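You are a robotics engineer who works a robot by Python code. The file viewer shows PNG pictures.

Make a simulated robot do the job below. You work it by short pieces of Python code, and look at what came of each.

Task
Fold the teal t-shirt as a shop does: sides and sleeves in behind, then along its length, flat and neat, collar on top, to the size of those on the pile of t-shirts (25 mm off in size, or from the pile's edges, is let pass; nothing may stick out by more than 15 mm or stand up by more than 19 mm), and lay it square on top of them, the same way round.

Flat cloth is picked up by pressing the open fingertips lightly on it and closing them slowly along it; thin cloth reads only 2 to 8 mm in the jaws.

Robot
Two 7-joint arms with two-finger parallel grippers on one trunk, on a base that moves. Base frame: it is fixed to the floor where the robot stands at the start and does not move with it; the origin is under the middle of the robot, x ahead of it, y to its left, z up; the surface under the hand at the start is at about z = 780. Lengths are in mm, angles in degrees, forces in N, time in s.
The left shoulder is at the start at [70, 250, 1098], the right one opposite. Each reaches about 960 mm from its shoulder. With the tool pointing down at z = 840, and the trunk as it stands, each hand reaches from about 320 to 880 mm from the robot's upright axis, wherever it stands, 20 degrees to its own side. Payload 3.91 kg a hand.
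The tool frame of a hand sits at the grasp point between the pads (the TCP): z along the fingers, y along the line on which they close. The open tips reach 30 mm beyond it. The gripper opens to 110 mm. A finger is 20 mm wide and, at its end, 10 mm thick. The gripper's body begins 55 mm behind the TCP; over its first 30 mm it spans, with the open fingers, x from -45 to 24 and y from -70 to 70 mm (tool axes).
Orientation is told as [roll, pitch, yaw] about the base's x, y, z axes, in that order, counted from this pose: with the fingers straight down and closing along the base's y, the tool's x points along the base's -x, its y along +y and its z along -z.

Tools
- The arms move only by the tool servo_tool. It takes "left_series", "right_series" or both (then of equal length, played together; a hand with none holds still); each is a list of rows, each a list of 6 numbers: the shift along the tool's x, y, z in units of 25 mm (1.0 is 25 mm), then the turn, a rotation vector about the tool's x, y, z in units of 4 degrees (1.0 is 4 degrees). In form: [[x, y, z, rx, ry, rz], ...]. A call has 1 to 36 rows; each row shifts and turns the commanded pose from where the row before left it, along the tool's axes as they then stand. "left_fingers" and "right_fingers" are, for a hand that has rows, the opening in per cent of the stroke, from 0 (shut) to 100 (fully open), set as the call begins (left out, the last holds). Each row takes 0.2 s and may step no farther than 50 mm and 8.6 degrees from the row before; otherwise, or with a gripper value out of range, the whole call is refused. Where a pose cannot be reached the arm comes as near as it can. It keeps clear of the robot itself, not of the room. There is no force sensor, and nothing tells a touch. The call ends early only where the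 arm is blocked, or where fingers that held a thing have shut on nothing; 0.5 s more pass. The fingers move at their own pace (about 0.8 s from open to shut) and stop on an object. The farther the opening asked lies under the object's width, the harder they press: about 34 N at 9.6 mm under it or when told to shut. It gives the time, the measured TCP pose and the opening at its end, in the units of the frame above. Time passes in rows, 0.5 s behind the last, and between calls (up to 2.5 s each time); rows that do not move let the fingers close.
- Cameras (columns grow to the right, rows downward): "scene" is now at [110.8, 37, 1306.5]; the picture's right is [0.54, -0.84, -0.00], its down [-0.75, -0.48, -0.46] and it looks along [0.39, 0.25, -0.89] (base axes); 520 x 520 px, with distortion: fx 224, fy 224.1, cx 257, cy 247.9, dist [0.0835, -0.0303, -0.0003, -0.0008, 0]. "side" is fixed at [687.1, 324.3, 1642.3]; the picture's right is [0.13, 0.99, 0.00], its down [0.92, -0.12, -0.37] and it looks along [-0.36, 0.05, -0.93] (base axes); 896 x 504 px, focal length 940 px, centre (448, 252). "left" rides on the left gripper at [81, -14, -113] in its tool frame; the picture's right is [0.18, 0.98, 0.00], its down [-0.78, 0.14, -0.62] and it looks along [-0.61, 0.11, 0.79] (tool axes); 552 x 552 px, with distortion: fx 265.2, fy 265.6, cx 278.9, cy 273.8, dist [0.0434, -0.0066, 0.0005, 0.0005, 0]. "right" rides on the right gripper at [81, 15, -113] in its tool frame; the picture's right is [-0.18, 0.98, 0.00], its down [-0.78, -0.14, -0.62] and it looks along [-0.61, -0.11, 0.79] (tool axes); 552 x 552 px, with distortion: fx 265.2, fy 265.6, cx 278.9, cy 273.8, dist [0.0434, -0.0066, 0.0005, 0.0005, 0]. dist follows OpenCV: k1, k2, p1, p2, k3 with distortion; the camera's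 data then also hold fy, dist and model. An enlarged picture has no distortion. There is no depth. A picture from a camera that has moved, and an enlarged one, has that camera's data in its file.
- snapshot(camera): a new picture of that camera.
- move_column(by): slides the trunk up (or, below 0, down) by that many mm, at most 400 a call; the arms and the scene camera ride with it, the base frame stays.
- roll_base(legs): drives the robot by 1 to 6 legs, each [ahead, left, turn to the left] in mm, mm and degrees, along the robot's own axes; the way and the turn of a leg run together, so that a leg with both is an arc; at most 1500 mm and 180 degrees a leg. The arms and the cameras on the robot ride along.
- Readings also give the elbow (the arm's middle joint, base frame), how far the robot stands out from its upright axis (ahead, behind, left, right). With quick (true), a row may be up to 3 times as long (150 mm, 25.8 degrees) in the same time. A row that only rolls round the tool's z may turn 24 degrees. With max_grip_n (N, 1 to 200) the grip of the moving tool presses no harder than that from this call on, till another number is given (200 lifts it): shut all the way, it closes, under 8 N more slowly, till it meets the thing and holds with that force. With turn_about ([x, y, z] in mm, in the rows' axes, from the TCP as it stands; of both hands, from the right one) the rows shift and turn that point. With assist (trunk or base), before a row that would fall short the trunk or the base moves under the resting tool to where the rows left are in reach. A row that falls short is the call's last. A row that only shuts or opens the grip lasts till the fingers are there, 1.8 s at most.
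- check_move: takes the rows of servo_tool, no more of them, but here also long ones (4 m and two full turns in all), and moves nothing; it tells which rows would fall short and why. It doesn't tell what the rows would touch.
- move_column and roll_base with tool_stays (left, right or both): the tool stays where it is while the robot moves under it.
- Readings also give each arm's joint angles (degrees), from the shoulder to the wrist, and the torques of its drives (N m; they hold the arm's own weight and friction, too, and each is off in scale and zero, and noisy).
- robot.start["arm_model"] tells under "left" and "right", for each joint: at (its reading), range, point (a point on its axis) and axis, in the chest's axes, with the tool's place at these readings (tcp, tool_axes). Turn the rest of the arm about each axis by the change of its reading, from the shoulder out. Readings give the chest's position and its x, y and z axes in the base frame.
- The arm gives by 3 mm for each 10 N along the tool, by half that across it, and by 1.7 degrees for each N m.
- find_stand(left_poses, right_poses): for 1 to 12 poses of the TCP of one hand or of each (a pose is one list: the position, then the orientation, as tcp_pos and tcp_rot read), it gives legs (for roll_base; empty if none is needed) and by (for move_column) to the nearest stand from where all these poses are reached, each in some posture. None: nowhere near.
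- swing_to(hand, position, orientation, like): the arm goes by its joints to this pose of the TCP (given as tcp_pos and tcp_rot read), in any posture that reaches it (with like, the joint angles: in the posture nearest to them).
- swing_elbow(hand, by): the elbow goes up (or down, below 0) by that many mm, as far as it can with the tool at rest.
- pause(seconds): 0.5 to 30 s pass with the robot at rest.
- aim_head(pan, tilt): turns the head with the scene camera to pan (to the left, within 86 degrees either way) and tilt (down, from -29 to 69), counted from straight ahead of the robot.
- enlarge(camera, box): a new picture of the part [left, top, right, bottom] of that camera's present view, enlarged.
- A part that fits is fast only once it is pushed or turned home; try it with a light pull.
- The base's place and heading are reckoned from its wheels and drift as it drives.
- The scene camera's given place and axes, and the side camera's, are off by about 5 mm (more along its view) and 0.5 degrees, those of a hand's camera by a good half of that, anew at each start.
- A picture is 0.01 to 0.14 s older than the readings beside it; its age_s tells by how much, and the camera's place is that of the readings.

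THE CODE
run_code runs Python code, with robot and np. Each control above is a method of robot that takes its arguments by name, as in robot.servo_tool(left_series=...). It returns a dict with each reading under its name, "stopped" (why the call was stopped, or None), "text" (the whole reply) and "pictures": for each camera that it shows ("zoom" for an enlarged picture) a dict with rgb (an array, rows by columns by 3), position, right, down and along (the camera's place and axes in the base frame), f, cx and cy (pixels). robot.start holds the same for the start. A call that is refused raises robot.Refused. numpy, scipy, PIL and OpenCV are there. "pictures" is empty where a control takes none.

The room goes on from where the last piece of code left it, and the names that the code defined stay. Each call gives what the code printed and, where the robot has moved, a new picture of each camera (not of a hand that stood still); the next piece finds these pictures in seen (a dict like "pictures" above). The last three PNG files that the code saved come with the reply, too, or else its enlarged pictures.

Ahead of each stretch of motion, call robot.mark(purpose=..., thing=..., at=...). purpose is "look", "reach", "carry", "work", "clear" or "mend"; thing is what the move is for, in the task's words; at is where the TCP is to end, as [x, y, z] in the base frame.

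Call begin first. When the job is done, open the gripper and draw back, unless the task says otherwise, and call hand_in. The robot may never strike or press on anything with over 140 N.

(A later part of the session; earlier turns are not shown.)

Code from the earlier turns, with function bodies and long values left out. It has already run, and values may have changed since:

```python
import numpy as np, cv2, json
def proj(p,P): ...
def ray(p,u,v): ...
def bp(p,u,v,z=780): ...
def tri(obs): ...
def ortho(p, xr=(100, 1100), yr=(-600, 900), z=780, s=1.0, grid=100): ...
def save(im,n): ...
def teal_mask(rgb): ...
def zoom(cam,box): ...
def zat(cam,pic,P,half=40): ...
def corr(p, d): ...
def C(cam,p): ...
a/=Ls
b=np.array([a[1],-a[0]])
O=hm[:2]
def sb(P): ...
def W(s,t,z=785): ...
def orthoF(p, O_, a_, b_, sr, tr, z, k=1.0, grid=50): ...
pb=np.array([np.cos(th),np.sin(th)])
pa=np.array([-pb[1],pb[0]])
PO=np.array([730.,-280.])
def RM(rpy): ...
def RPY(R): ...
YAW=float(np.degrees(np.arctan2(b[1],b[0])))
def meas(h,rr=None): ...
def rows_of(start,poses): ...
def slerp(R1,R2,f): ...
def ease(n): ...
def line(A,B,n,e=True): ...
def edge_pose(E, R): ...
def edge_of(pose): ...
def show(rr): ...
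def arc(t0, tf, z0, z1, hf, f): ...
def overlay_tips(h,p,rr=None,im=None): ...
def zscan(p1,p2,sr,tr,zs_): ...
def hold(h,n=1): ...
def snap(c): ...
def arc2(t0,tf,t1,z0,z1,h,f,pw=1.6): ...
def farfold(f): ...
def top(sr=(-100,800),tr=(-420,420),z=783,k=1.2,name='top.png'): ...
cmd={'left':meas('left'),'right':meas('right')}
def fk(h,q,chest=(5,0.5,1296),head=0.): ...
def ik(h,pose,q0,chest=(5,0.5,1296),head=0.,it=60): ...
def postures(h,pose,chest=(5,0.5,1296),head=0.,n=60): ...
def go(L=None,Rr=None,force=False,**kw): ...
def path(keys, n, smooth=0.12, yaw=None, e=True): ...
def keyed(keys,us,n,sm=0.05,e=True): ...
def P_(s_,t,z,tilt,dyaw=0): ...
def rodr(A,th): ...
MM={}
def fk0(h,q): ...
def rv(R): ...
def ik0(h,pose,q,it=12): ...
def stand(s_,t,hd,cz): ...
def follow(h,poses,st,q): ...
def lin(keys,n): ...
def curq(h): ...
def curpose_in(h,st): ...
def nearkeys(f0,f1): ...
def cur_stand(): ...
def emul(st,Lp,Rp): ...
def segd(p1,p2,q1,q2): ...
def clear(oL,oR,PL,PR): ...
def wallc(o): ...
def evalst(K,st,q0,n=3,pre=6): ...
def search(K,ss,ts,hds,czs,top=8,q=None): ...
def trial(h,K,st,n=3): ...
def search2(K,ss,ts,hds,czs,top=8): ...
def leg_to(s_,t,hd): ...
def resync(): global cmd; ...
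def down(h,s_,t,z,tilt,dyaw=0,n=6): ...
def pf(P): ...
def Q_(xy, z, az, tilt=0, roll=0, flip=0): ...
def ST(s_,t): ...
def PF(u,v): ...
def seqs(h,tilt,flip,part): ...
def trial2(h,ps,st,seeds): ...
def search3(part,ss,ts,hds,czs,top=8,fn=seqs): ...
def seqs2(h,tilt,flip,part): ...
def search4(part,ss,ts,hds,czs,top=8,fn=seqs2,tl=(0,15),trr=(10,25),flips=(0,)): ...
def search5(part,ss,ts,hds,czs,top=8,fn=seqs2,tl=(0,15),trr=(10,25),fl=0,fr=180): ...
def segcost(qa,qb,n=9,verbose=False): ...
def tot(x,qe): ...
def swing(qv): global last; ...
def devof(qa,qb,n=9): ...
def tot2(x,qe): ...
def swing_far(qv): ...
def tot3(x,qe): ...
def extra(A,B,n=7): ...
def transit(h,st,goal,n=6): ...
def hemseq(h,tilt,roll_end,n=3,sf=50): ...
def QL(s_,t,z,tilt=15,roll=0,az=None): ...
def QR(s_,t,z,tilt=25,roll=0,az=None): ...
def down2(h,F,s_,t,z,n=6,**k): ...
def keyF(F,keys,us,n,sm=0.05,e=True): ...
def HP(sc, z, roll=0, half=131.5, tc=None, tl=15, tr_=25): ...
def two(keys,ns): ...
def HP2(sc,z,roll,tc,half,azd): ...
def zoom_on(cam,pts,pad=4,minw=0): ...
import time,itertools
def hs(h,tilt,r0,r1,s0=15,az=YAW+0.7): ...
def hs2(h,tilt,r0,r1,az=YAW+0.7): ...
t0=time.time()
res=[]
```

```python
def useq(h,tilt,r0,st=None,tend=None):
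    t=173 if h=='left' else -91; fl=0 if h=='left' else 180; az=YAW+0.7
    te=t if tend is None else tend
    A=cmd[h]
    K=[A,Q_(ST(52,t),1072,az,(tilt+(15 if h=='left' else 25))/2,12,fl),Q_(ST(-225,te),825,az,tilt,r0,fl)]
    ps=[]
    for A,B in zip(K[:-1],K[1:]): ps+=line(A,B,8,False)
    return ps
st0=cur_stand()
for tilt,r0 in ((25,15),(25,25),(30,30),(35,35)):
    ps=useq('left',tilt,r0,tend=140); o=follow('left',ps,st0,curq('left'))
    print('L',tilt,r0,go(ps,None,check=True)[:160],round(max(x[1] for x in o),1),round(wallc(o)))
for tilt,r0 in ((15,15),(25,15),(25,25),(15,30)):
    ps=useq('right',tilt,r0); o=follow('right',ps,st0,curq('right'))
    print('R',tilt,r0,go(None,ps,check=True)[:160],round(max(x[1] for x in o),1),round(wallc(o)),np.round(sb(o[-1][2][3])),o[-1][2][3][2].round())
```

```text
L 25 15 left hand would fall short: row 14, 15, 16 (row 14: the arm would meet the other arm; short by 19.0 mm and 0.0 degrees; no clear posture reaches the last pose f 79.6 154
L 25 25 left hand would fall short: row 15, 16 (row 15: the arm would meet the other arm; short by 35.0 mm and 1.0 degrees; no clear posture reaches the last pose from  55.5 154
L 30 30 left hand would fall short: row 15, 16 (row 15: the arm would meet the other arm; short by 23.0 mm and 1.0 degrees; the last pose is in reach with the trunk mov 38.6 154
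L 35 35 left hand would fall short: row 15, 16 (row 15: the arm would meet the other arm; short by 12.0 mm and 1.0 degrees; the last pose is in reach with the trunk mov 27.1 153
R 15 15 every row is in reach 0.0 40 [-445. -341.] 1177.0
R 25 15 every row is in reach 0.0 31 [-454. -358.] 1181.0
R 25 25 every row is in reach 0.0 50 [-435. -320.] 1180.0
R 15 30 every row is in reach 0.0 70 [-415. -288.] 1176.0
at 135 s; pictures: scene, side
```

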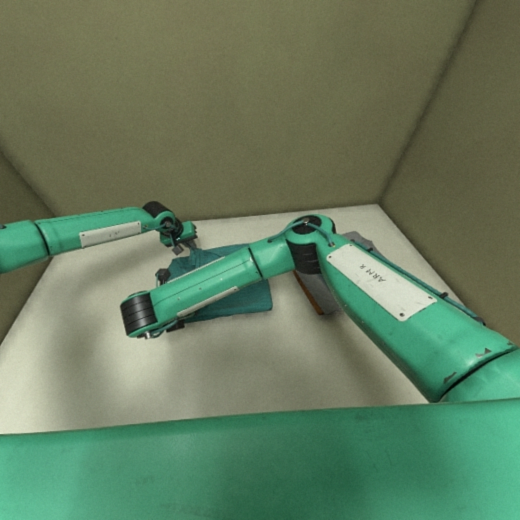

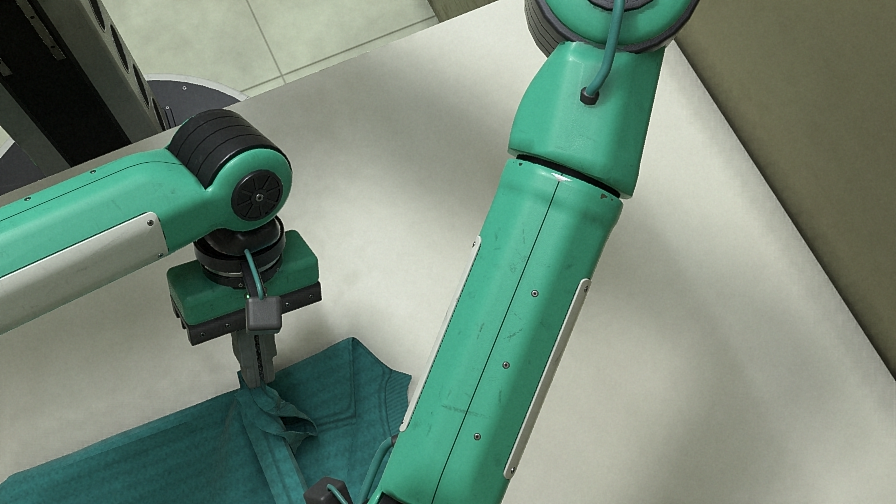

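```python
def emul2(st,Lp,Rp,n=3):
    H,c=st; Hc,cc=cur_stand(); f=lambda P:(Hc@H.T@(P[0]-c)+cc,Hc@H.T@P[1])
    L=[f(p) for p in Lp]; R=[f(p) for p in Rp]
    return go(line(cmd['left'],L[0],n,False)+L[1:],line(cmd['right'],R[0],n,False)+R[1:],check=True)
def full(tl,r0l,r0r,r1r,tr_=25):
    az=YAW+0.7; out=[]
    for h,t,fl in (('left',173,0),('right',-91,180)):
        ti=tl if h=='left' else tr_
        K=[cmd[h],Q_(ST(52,t),1072,az,15 if h=='left' else 25,12,fl),Q_(ST(-240,t-(15 if h=='left' else 0)),815,az,ti,r0l if h=='left' else r0r,fl),Q_(ST(52,t),1072,az,15 if h=='left' else 25,5,fl),Q_(ST(340,t),800,az,15 if h=='left' else 25,15 if h=='left' else r1r,fl)]
        ps=[K[0]]
        for A,B in zip(K[:-1],K[1:]): ps+=line(A,B,5,False)
        out.append(ps)
    return out
for stt in [(166,-490,-15,1231),(166,-490,-20,1231),(140,-500,-15,1231),(150,-500,-18,1231),(180,-490,-20,1231),(166,-490,-25,1231)]:
    st=stand(*stt)
    for cfg in ((15,15,15,-15),(20,20,20,-10)):
        L,R=full(*cfg); oL=follow('left',L,st,curq('left')); oR=follow('right',R,st,curq('right'))
        print(stt,cfg,emul2(st,L,R)[:150],'| wall',round(wallc(oL)),round(wallc(oR)),'clear',round(clear(oL,oR,L,R)))
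```

```text
(166, -490, -15, 1231) (15, 15, 15, -15) left hand would fall short: row 13 (row 13: joint 2 at its end (1 is at the shoulder); short by 8.0 mm and 0.0 degrees; another posture of the arm rea | wall 73 17 clear 103
(166, -490, -15, 1231) (20, 20, 20, -10) right hand would fall short: row 3 (row 3: the arm would meet the robot's body; short by 16.0 mm and 1.0 degrees; another posture of the arm reaches t | wall 81 23 clear 103
(166, -490, -20, 1231) (15, 15, 15, -15) right hand would fall short: row 2, 3, 4 (row 2: the arm would meet the robot's body; short by 5.0 mm and 1.0 degrees; another posture of the arm reac | wall 81 23 clear 92
(166, -490, -20, 1231) (20, 20, 20, -10) right hand would fall short: row 2, 3, 4 (row 2: the arm would meet the robot's body; short by 5.0 mm and 1.0 degrees; another posture of the arm reac | wall 81 29 clear 92
(140, -500, -15, 1231) (15, 15, 15, -15) right hand would fall short: row 3, 4 (row 3: the arm would meet the robot's body; short by 43.0 mm and 4.0 degrees; another posture of the arm reache | wall 97 2 clear 95
(140, -500, -15, 1231) (20, 20, 20, -10) right hand would fall short: row 3, 4 (row 3: the arm would meet the robot's body; short by 43.0 mm and 4.0 degrees; another posture of the arm reache | wall 97 9 clear 95
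(150, -500, -18, 1231) (15, 15, 15, -15) right hand would fall short: row 2, 3, 4 (row 2: the arm would meet the robot's body; short by 9.0 mm and 1.0 degrees; another posture of the arm reac | wall 92 12 clear 92
(150, -500, -18, 1231) (20, 20, 20, -10) right hand would fall short: row 2, 3, 4 (row 2: the arm would meet the robot's body; short by 9.0 mm and 1.0 degrees; another posture of the arm reac | wall 92 18 clear 92
(180, -490, -20, 1231) (15, 15, 15, -15) right hand would fall short: row 3 (row 3: the arm would meet the robot's body; short by 40.0 mm and 4.0 degrees; another posture of the arm reaches t | wall 75 34 clear 98
(180, -490, -20, 1231) (20, 20, 20, -10) right hand would fall short: row 3 (row 3: the arm would meet the robot's body; short by 40.0 mm and 4.0 degrees; another posture of the arm reaches t | wall 75 39 clear 98
(166, -490, -25, 1231) (15, 15, 15, -15) right hand would fall short: row 2, 3, 4 (row 2: the arm would meet the robot's body; short by 32.0 mm and 3.0 degrees; another posture of the arm rea | wall 83 32 clear 76
(166, -490, -25, 1231) (20, 20, 20, -10) right hand would fall short: row 2, 3, 4, 23 (row 2: the arm would meet the robot's body; short by 32.0 mm and 3.0 degrees; the last pose is in reach  | wall 83 37 clear 76
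at 135 s; pictures: scene, side
```

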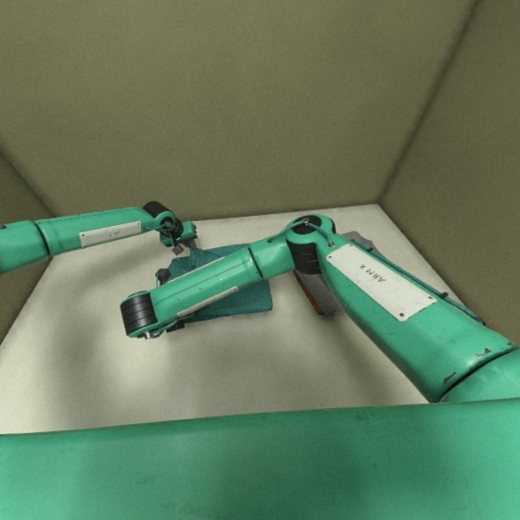

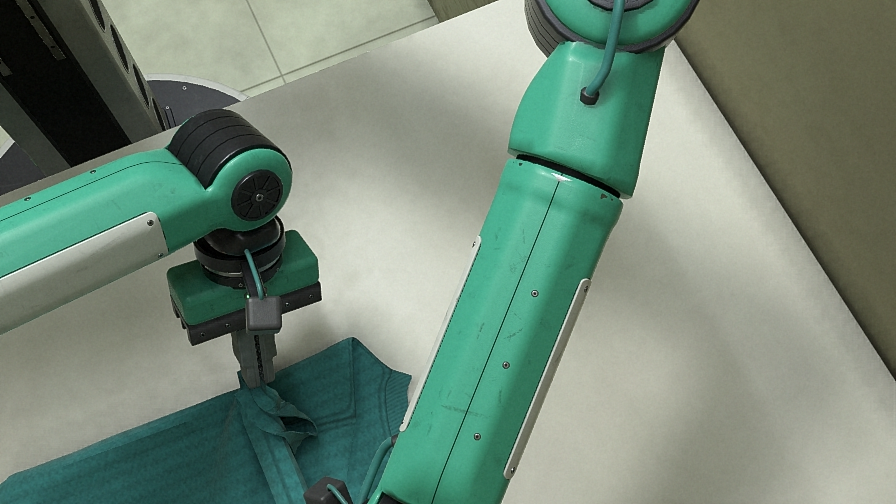

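```python
B=HP2(52,1072,8,41,132,1.0)
robot.mark(purpose='mend',thing='teal t-shirt: open the lengthwise fold again to draw the side flaps in',at=[float(v) for v in B[0][0]])
rr=go(line(cmd['left'],B[0],14),line(cmd['right'],B[1],14))
z1=zoom('scene',[130,150,350,370]); save(cv2.resize(z1['rgb'],(1040,1040),interpolation=cv2.INTER_CUBIC),'z1.png')
```

```text
t 138.5 stopped None chest [61.1, -75.2, 1231.3] base [58.8, -76.9, 11.9]
left tcp [ 789.4   35.  1102.6] [-8.3, -15.0, 20.2] w 2.7 edge s,t,z [ 52.9 173.5] 1071.3 err [ 0.9 -1.2 -0.7]
    q [98.5, 6.5, -95.9, 64.1, -90.7, 75.4, -114.5] tq [26.07, 4.56, 7.98, -2.58, -0.26, -0.59, -0.07] elb [453.0, 291.0, 1289.0]
right tcp [ 532.   -50.2 1103.3] [8.8, 24.8, -157.9] w 2.0 edge s,t,z [ 47.5 -92.1] 1072.2 err [-0.4 -2.4  0.2]
    q [95.7, 29.1, -87.6, 128.9, -108.1, 99.7, 89.6] tq [23.76, 0.49, 3.97, -2.65, -0.34, 0.48, -0.09] elb [562.8, -403.8, 1268.0]
at 139 s; pictures: scene, right, left, side, z1.png
```

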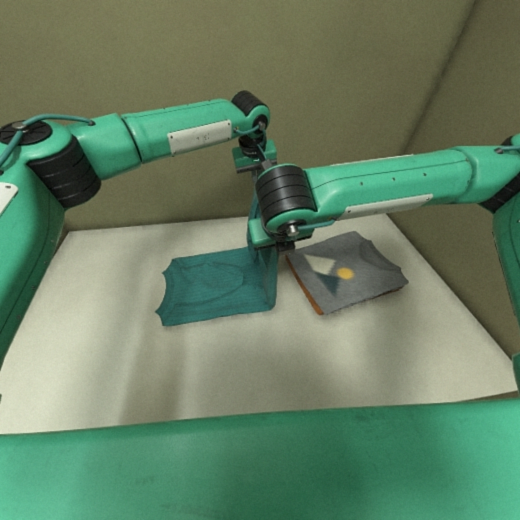

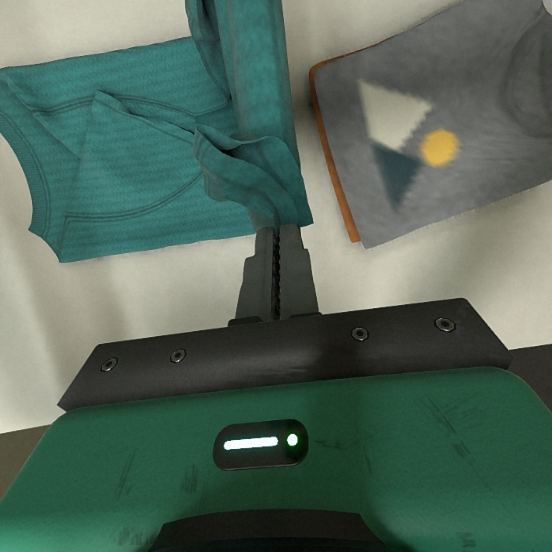

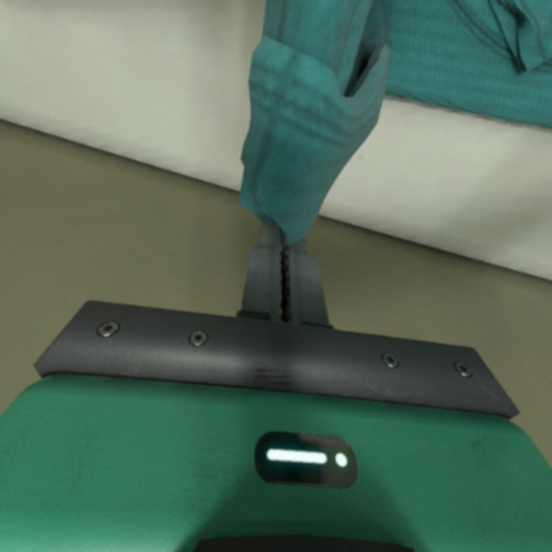

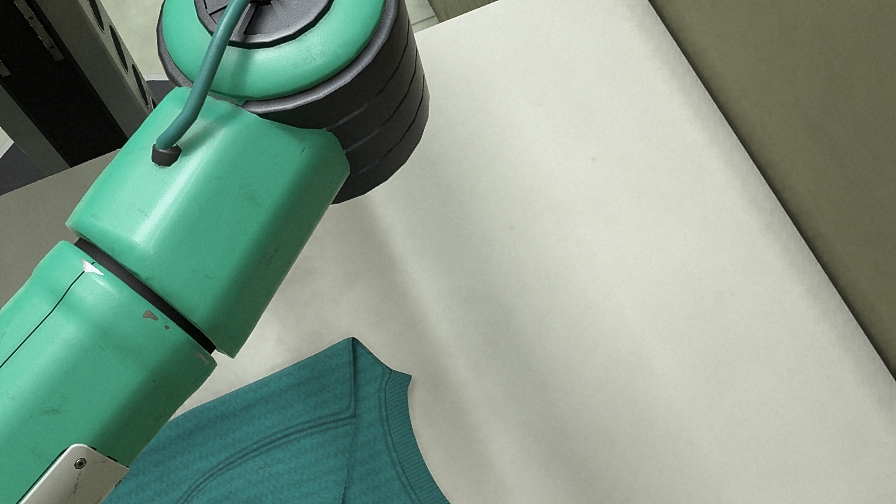

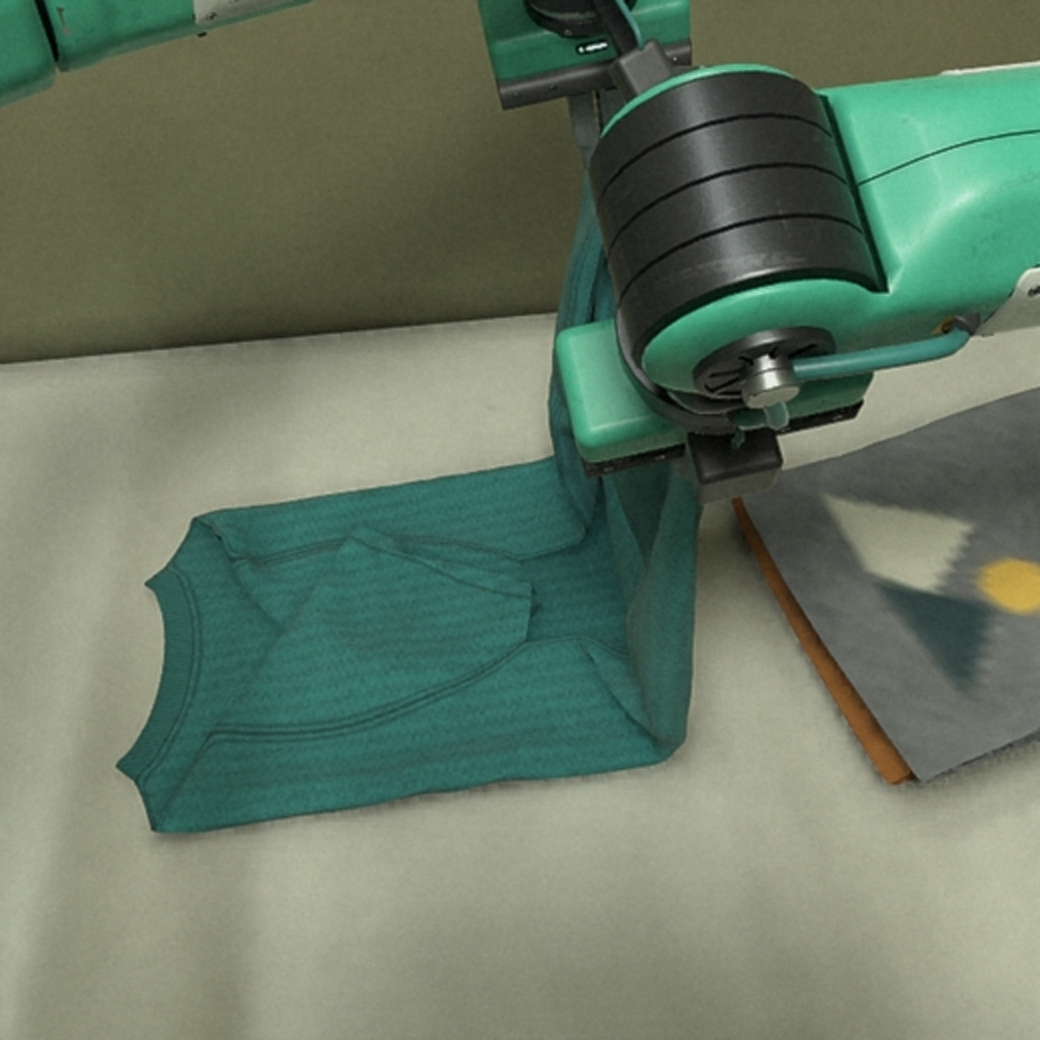

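```python
pr=C('right',snap('right'))
zr1=C('right',zoom('right',[0,0,290,290])); zr2=C('right',zoom('right',[282,0,552,270]))
save(orthoF(zr1,O,a,b,(0,450),(-130,240),785,2,50),'r.png')
save(orthoF(zr2,PO,pa,pb,(-220,220),(-190,190),810,2,50),'p.png')
zc=top((0,450),(-130,240),785,2)
```

```text
at 139 s; pictures: r.png, p.png, top.png
```

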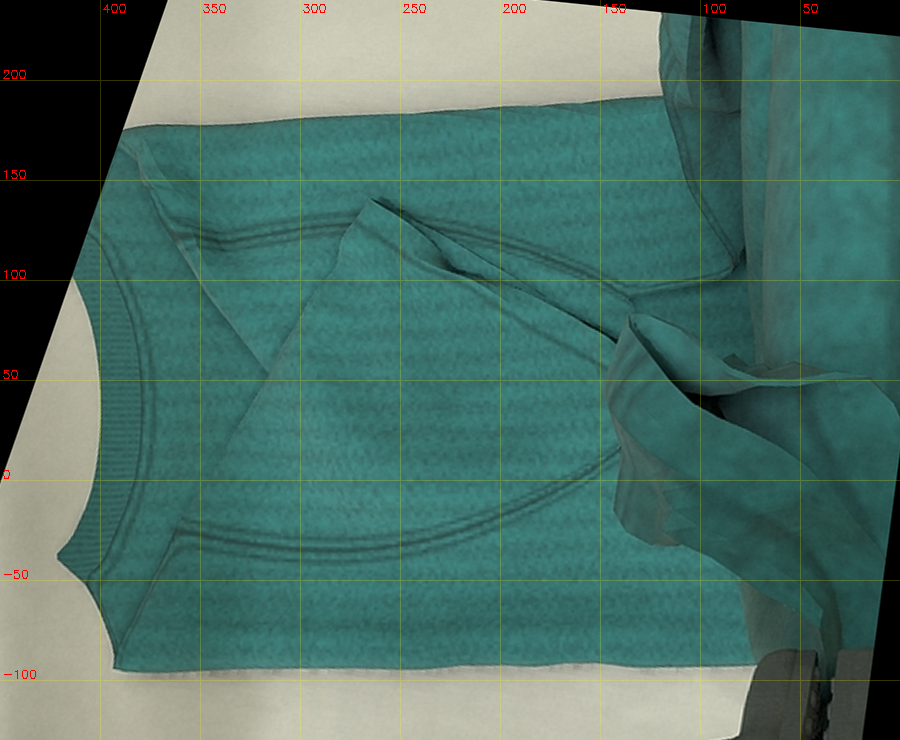

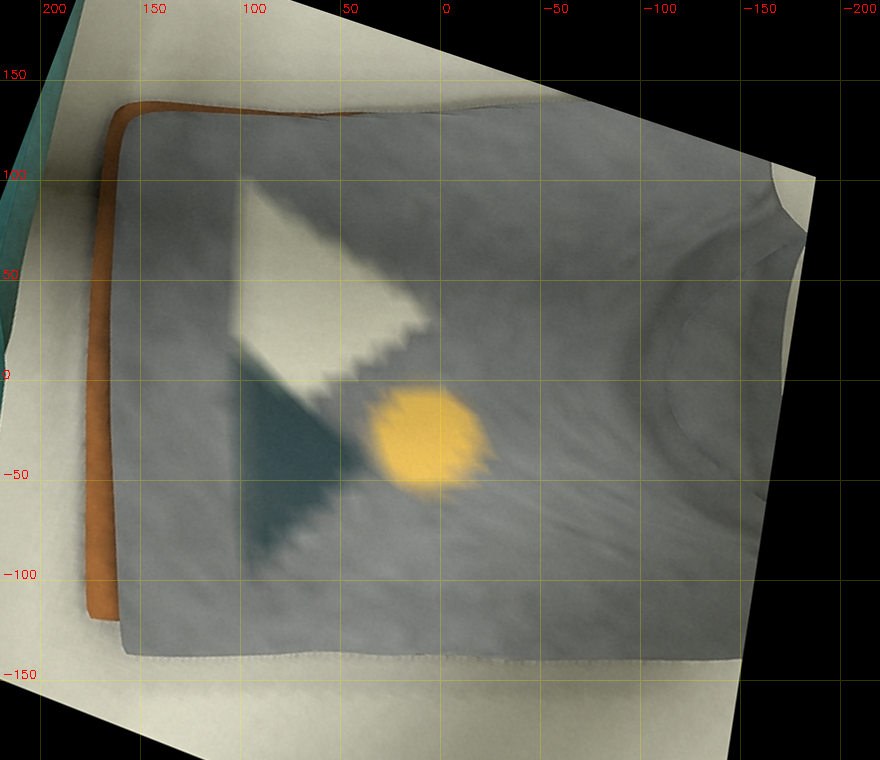

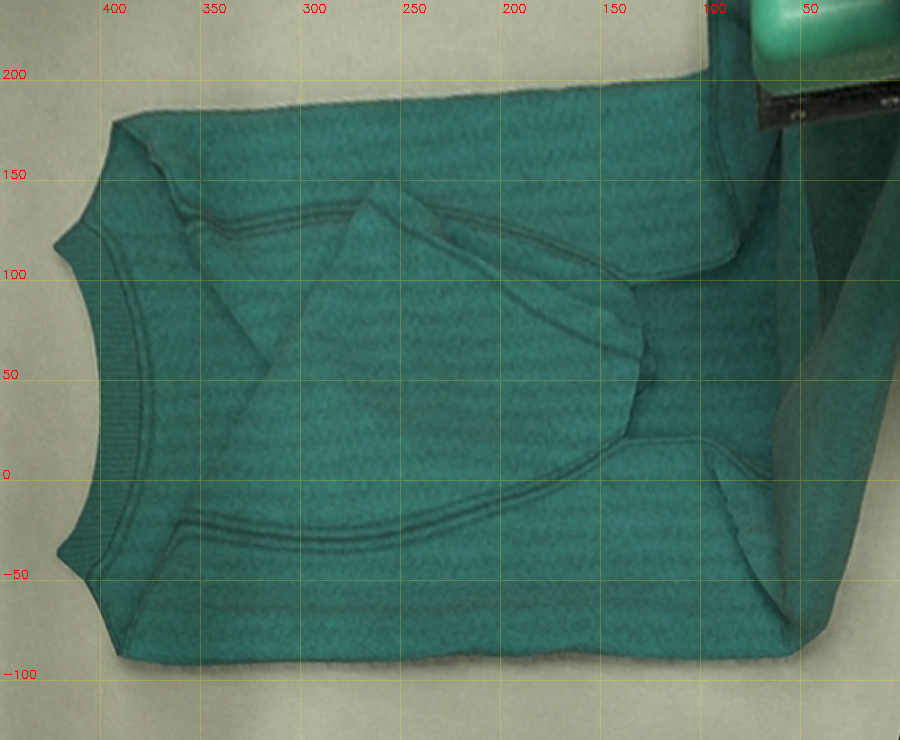

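```python
st=stand(166,-492,-19,1231)
az=YAW+0.7
def seqU(h):
    t,fl,ti=(173,0,15) if h=='left' else (-91,180,25)
    K=[cmd[h],Q_(ST(-240,t-(15 if h=='left' else 0)),815,az,ti,15,fl),Q_(ST(52,t),1072,az,ti,5,fl),Q_(ST(340,t),800,az,ti,10 if h=='left' else -15,fl)]
    ps=[K[0]]
    for A,B in zip(K[:-1],K[1:]): ps+=line(A,B,6,False)
    return ps
print(emul2(st,seqU('left'),seqU('right')))
leg=leg_to(166,-492,-19); print(leg)
robot.mark(purpose='mend',thing='teal t-shirt: turn toward the pile while the hem is held up',at=[float(v) for v in cmd['left'][0]])
old=dict(cmd)
last=robot.roll_base(legs=[leg],tool_stays='both'); show(last); resync()
```

```text
every row is in reach
[62.52442410909067, 13.57534457277013, -13.74625862540705]
t 141.4 stopped None chest [120.0, -55.7, 1230.4] base [115.9, -55.9, -1.5]
left tcp [ 786.8   39.5 1103.6] [-8.4, -14.7, 20.4] w 2.7 edge s,t,z [ 57.9 172.2] 1072.4 err [-1.7  3.3  0.3]
    q [101.6, 30.6, -97.7, 93.3, -94.2, 77.8, -95.6] tq [23.07, 1.46, 9.02, -2.85, -0.31, -0.48, -0.09] elb [543.9, 370.0, 1300.0]
right tcp [ 530.   -47.4 1103.7] [8.4, 24.9, -158.2] w 2.0 edge s,t,z [ 51.  -93.1] 1072.6 err [-2.4  0.4  0.6]
    q [96.1, 14.7, -86.8, 128.8, -107.4, 98.9, 90.9] tq [22.95, 1.53, 3.61, -3.16, -0.41, 0.39, -0.14] elb [565.9, -400.2, 1273.1]
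at 142 s; pictures: scene, right, left, side
```

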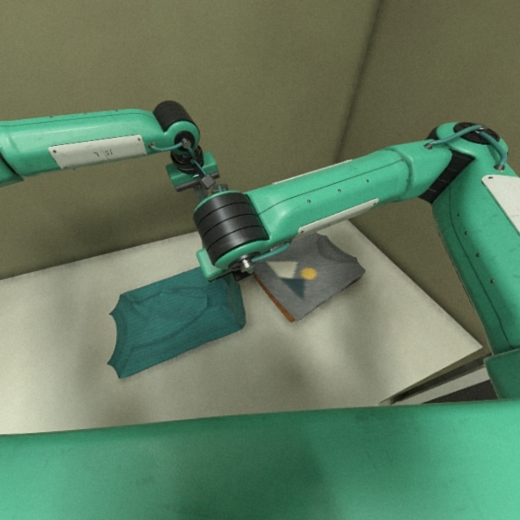

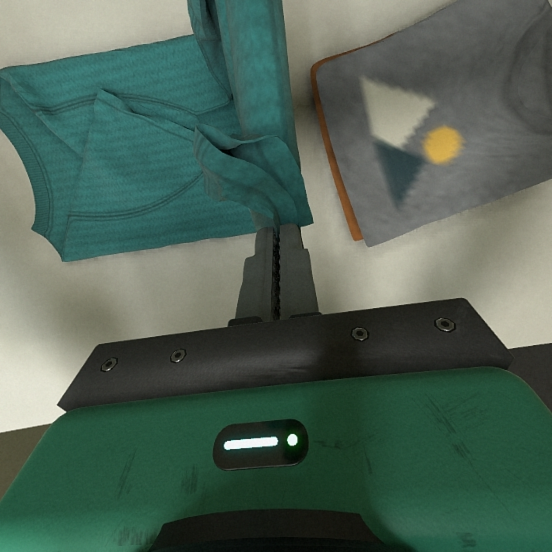

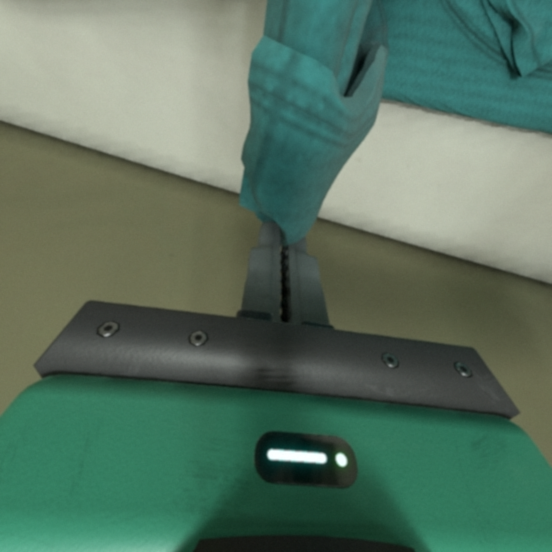

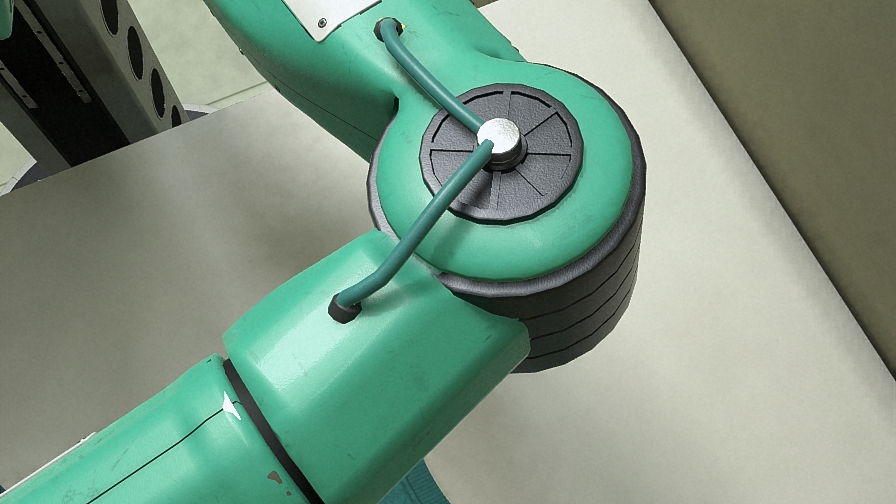

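```python
BL=QL(-208,171,836,15,16,YAW+1); BR=QR(-213,-93,836,22,22,YAW+1)
L=line(cmd['left'],BL,16); R=line(cmd['right'],BR,16)
o=follow('right',R,cur_stand(),curq('right')); print('wall',wallc(o),sb(o[-1][2][3]))
robot.mark(purpose='mend',thing='teal t-shirt: lay the hem half back to bare the side flaps',at=[float(v) for v in BL[0]])
rr=go(L,R); print(sb(np.array(rr['right_elbow'])))
zc=top((-300,450),(-160,260),790,1.4)
```

```text
wall 45.35295354439978 [-439.6 -319.3]
t 145.4 stopped None chest [120.4, -58.3, 1231.0] base [115.8, -55.9, -1.5]
left tcp [ 863.  -212.2  865.6] [-16.1, -14.5, 22.6] w 2.7 edge s,t,z [-209.1  171. ] 835.2 err [ 0.3 -1.3 -0.7]
    q [77.6, -9.3, -101.4, 41.9, -103.4, 55.8, -100.3] tq [26.42, 0.51, 6.14, -0.77, -0.3, -0.92, -0.02] elb [571.0, 98.0, 1144.0]
right tcp [ 607.6 -293.7  865.2] [23.5, 20.4, -153.2] w 2.0 edge s,t,z [-214.9  -93.2] 835.9 err [ 0.4 -1.9 -0.1]
    q [81.2, 45.5, -115.9, 124.5, -144.6, 80.1, 69.8] tq [21.59, 1.46, 3.14, 2.48, -0.4, 0.83, -0.06] elb [460.1, -588.0, 1177.9]
[-440.9 -323.1]
at 146 s; pictures: scene, right, left, side, top.png
```

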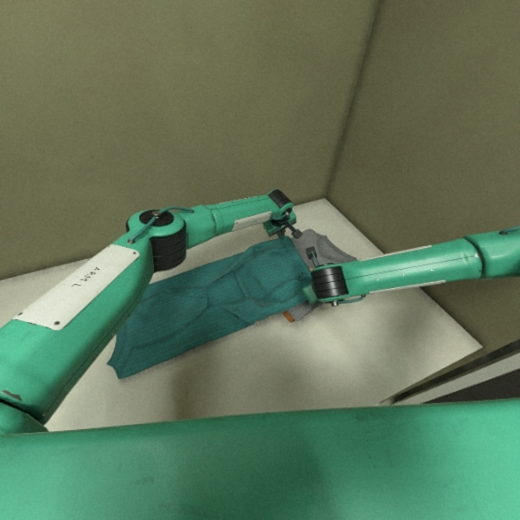

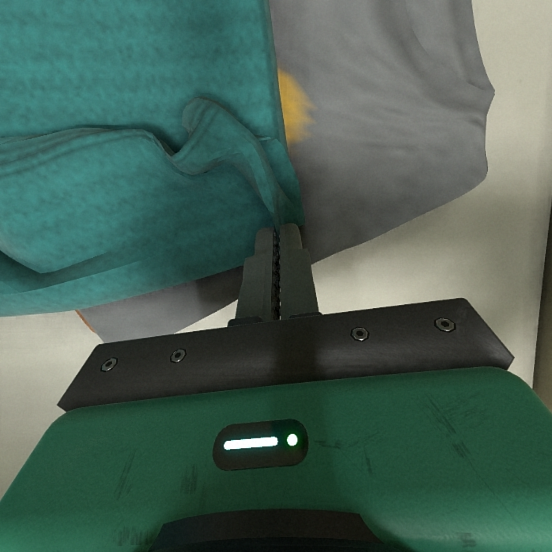

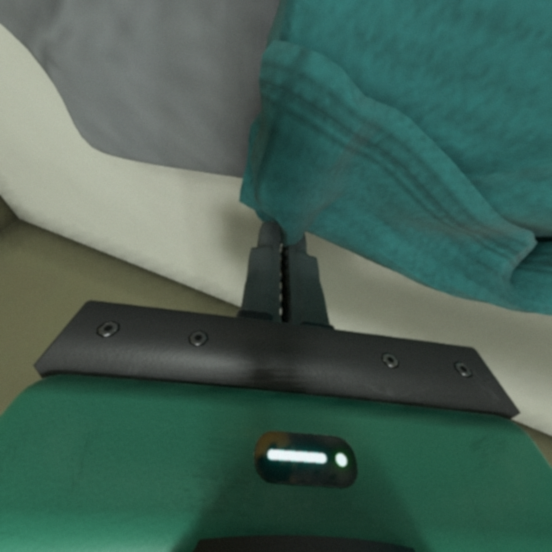

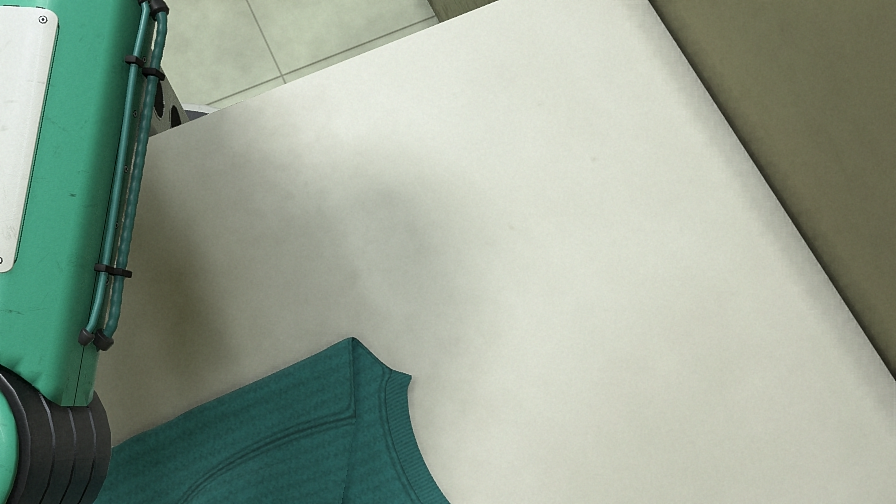

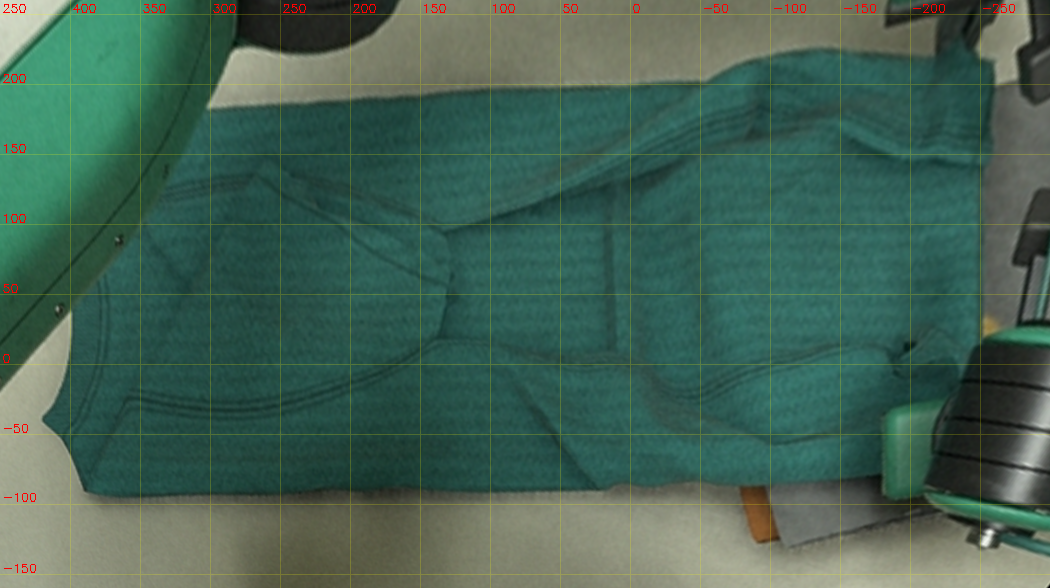

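```python
z1=zoom('scene',[195,220,325,350]); save(cv2.resize(z1['rgb'],(1040,1040),interpolation=cv2.INTER_CUBIC),'z1.png')
zl=zoom('left',[222,0,552,330]); save(cv2.resize(zl['rgb'],(900,900),interpolation=cv2.INTER_CUBIC),'l.png')
zr=zoom('right',[0,10,330,340]); save(cv2.resize(zr['rgb'],(900,900),interpolation=cv2.INTER_CUBIC),'r.png')
```

```text
at 146 s; pictures: z1.png, l.png, r.png
```

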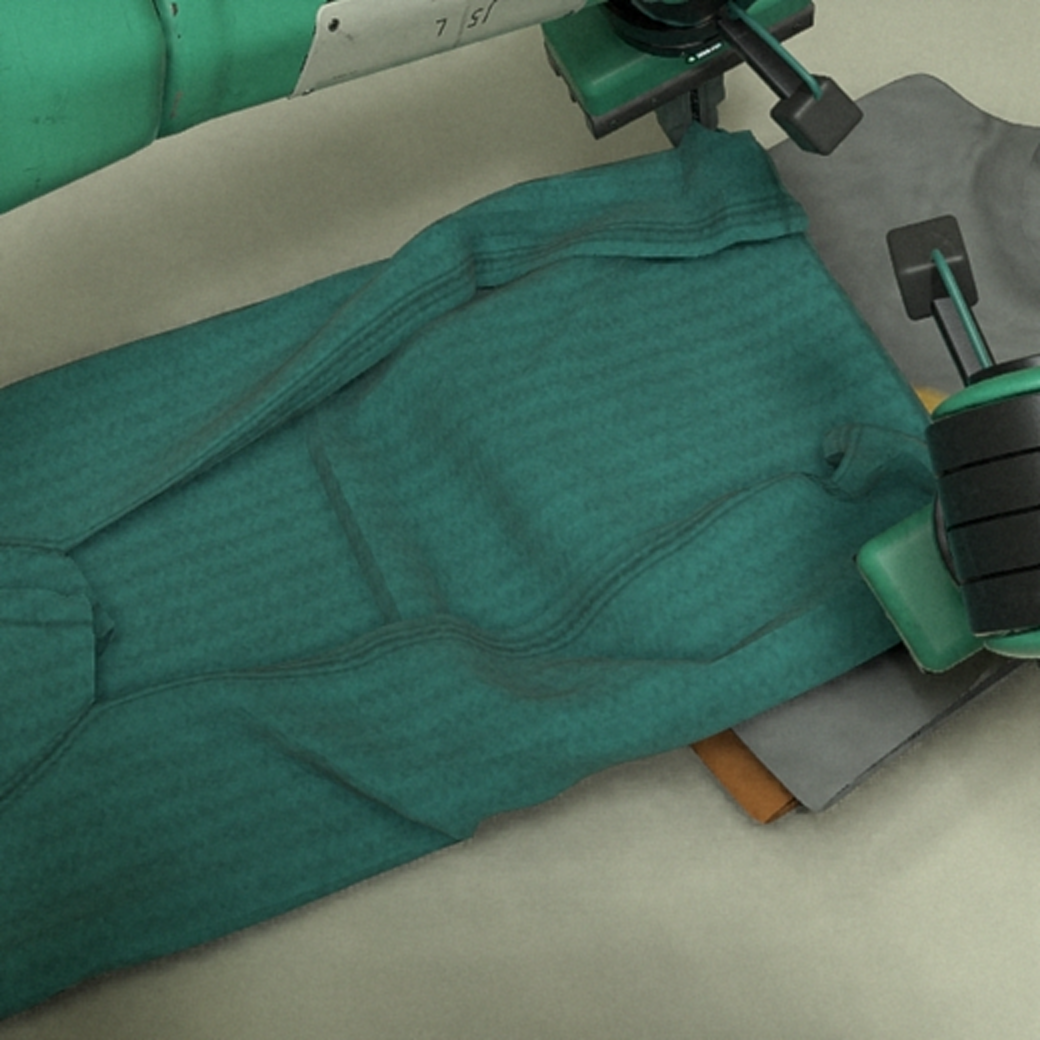

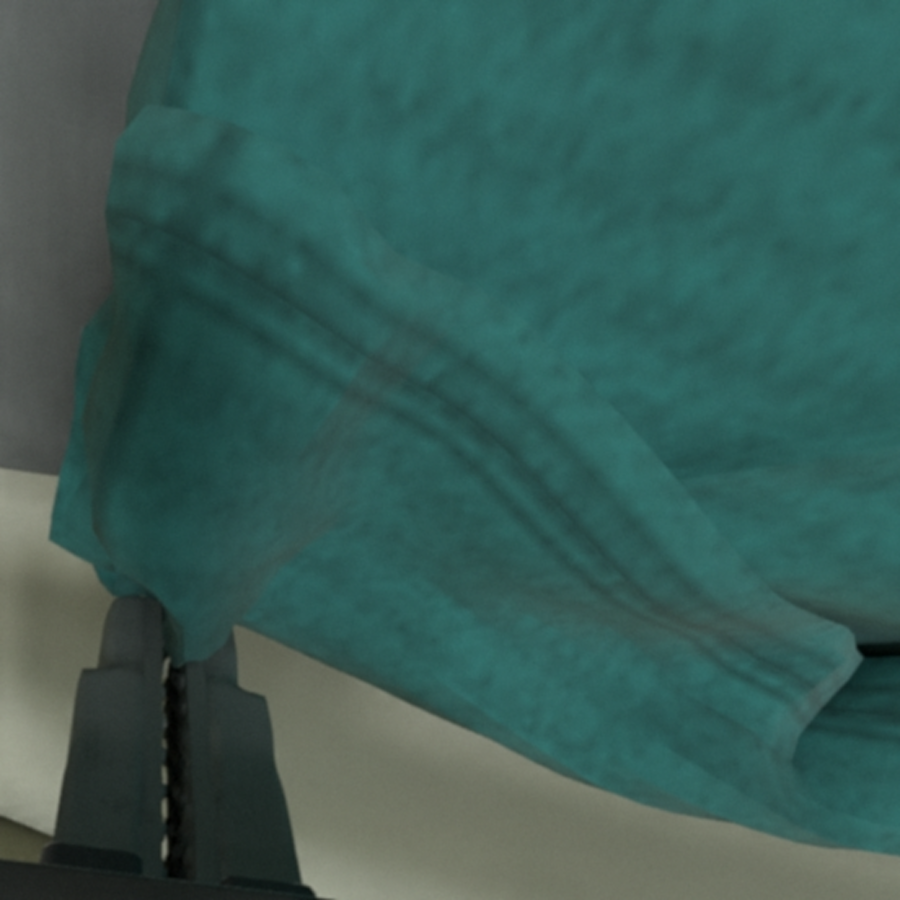

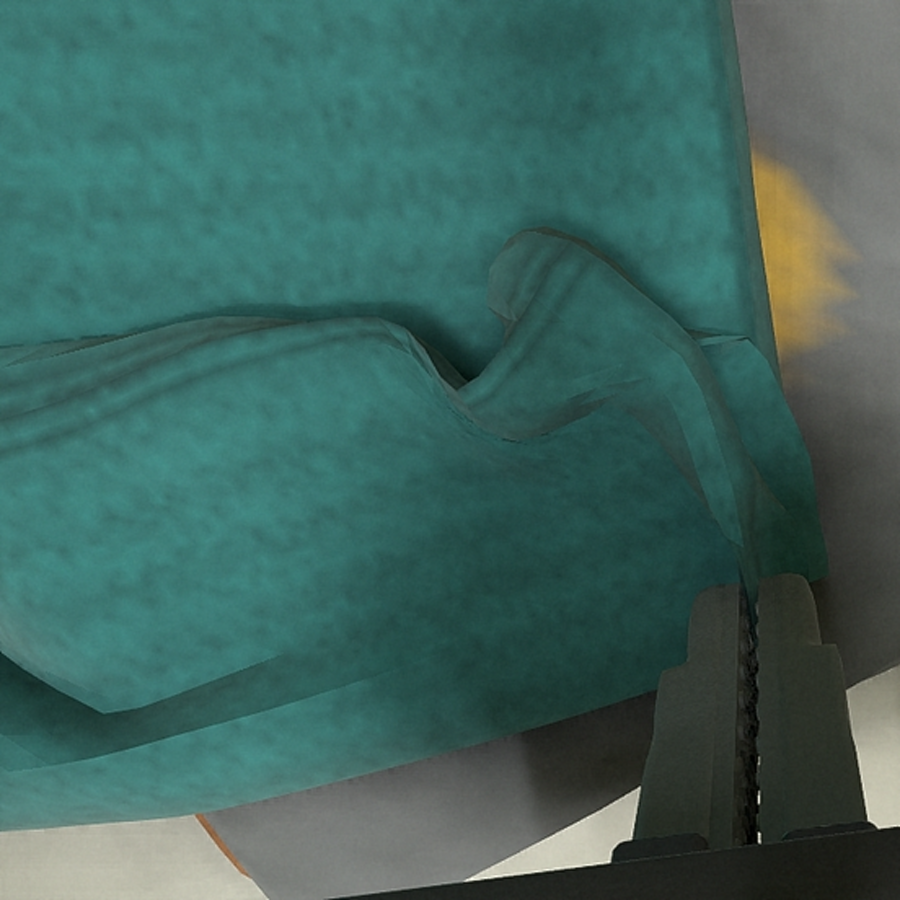

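```python
for azd in (0,-20,-35,-50,-70,-90):
    out=[]
    for tilt in (10,20,30):
        g=Q_(ST(-205,145),815,YAW+azd,tilt,0,0); t=go(line(cmd['left'],g,8,False),None,check=True)
        out.append((tilt,'ok' if 'every row' in t else t[t.find('('):][:70]))
    print(azd,out)
for s_ in (95,25):
  for azd in (-90,90):
    for tilt in (0,10):
        up=Q_(ST(-150,130),880,YAW+azd/3,15,10,0)
        g=Q_(ST(s_,50),783,YAW+azd,tilt,0,0); ps=line(cmd['left'],up,5,False)+line(up,g,12,False)
        t=go(ps,None,check=True); print(s_,azd,tilt,t[:120],np.round(follow('left',ps,cur_stand(),curq('left'))[-1][0]))
```

```text
0 [(10, '(row 8: joint 2 at its end (1 is at the shoulder); short by 4.0 mm and'), (20, 'ok'), (30, 'ok')]
-20 [(10, 'ok'), (20, 'ok'), (30, 'ok')]
-35 [(10, 'ok'), (20, 'ok'), (30, 'ok')]
-50 [(10, 'ok'), (20, 'ok'), (30, 'ok')]
-70 [(10, '(row 7: joint 7 at its end (1 is at the shoulder); short by 3.0 mm and'), (20, '(row 8: joint 7 at its end (1 is at the shoulder); short by 3.0 mm and'), (30, 'ok')]
-90 [(10, '(row 6: joint 7 at its end (1 is at the shoulder); short by 5.0 mm and'), (20, '(row 6: joint 7 at its end (1 is at the shoulder); short by 2.0 mm and'), (30, '(row 6: joint 7 at its end (1 is at the shoulder); short by 1.0 mm and')]
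95 -90 0 left hand would fall short: row 17 (row 17: joint 7 at its end (1 is at the shoulder); short by 20.0 mm and 5.0 degrees; [ 102.   13. -145.   97.  -84.   38. -172.]
95 -90 10 every row is in reach [ 100.   17. -143.  100.  -90.   30. -172.]
95 90 0 every row is in reach [  74.   30. -103.   97. -107.   71.    0.]
95 90 10 every row is in reach [  76.   25. -106.   93. -105.   79.    1.]
25 -90 0 left hand would fall short: row 17 (row 17: joint 7 at its end (1 is at the shoulder); short by 17.0 mm and 5.0 degrees; [  99.    8. -140.   89.  -82.   43. -172.]
25 -90 10 left hand would fall short: row 17 (row 17: joint 7 at its end (1 is at the shoulder); short by 12.0 mm and 4.0 degrees; [  91.   17. -128.   92.  -94.   43. -172.]
25 90 0 every row is in reach [  73.   20. -102.   88. -106.   73.    1.]
25 90 10 every row is in reach [  75.   16. -104.   84. -103.   81.    1.]
at 146 s; pictures: scene, side
```

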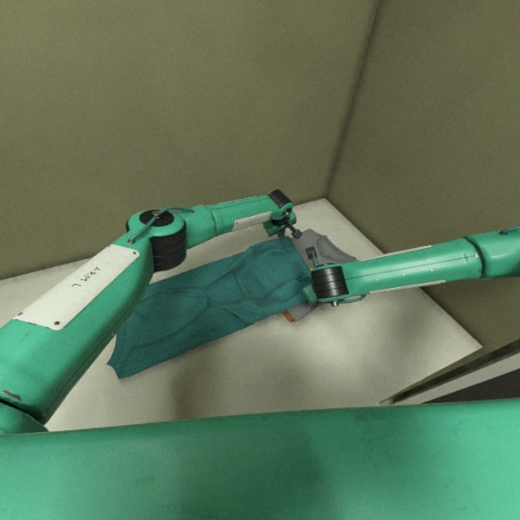

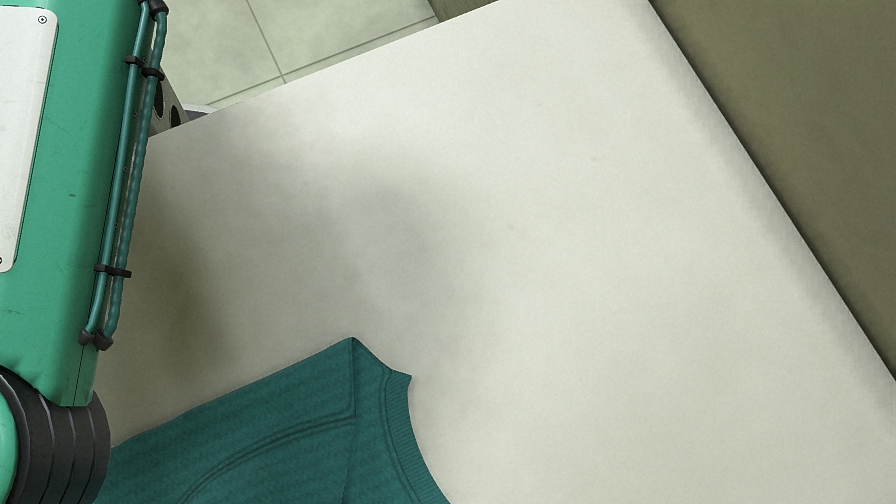

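```python
B=QL(-217,136,826,18,10,YAW+1)
robot.mark(purpose='mend',thing='teal t-shirt: set the far hem corner down',at=[float(v) for v in B[0]])
rr=go(line(cmd['left'],B,5),None,quiet=True)
up=QL(-217,134,875,18,10,YAW+1)
rr=go(hold('left',2)+line(B,up,4),None,lf=36)
```

```text
t 149.2 stopped None chest [120.3, -58.2, 1230.9] base [115.8, -55.9, -1.5]
left tcp [ 829.9 -235.1  905.1] [-10.2, -17.9, 21.2] w 39.8 edge s,t,z [-218.1  134.2] 873.9 err [ 0.5 -1.1 -1. ]
    q [82.5, -11.4, -103.9, 48.5, -105.6, 64.1, -92.2] tq [24.78, 0.09, 6.8, -1.43, -0.19, -0.55, -0.12] elb [573.0, 83.9, 1176.0]
right tcp [ 607.4 -293.3  865.4] [23.5, 20.4, -153.2] w 2.0 edge s,t,z [-214.5  -93.2] 836.1 err [ 0.2 -1.5  0.1]
    q [81.2, 45.5, -115.9, 124.5, -144.5, 80.1, 69.8] tq [21.44, 1.87, 2.99, 2.22, -0.4, 0.68, -0.14] elb [461.0, -587.1, 1178.1]
at 149 s; pictures: scene, left, side
```

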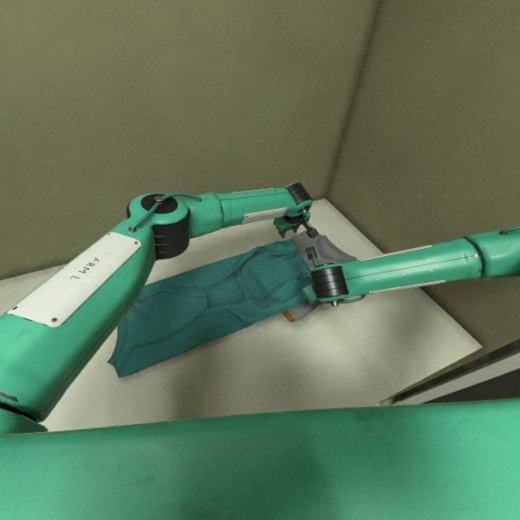

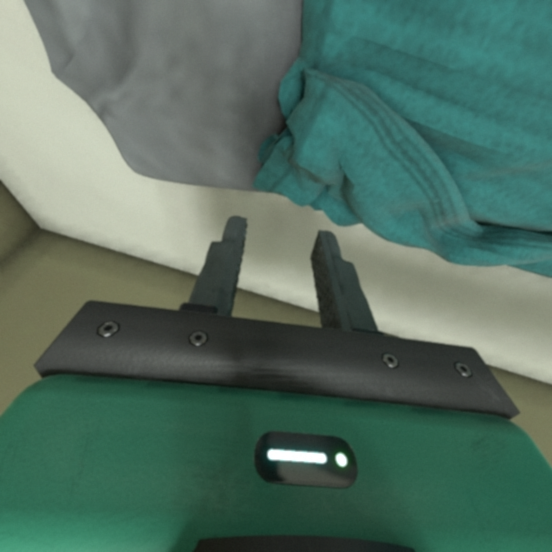

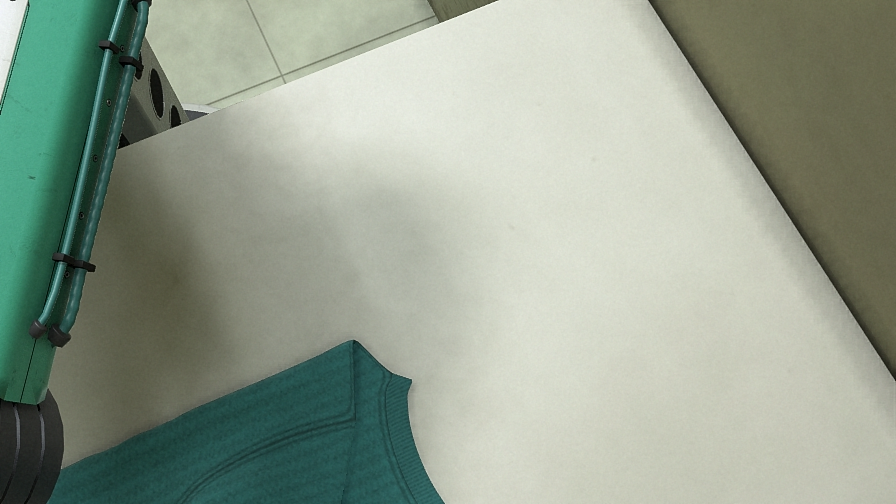

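```python
zc=top((-300,250),(-140,240),788,1.9)
z1=zoom('scene',[195,220,325,350]); save(cv2.resize(z1['rgb'],(1040,1040),interpolation=cv2.INTER_CUBIC),'z1.png')
zl=zoom('left',[222,0,552,330]); save(cv2.resize(zl['rgb'],(900,900),interpolation=cv2.INTER_CUBIC),'l.png'); zl0=C('left',zl); z10=C('scene',z1)
```

```text
at 149 s; pictures: top.png, z1.png, l.png
```

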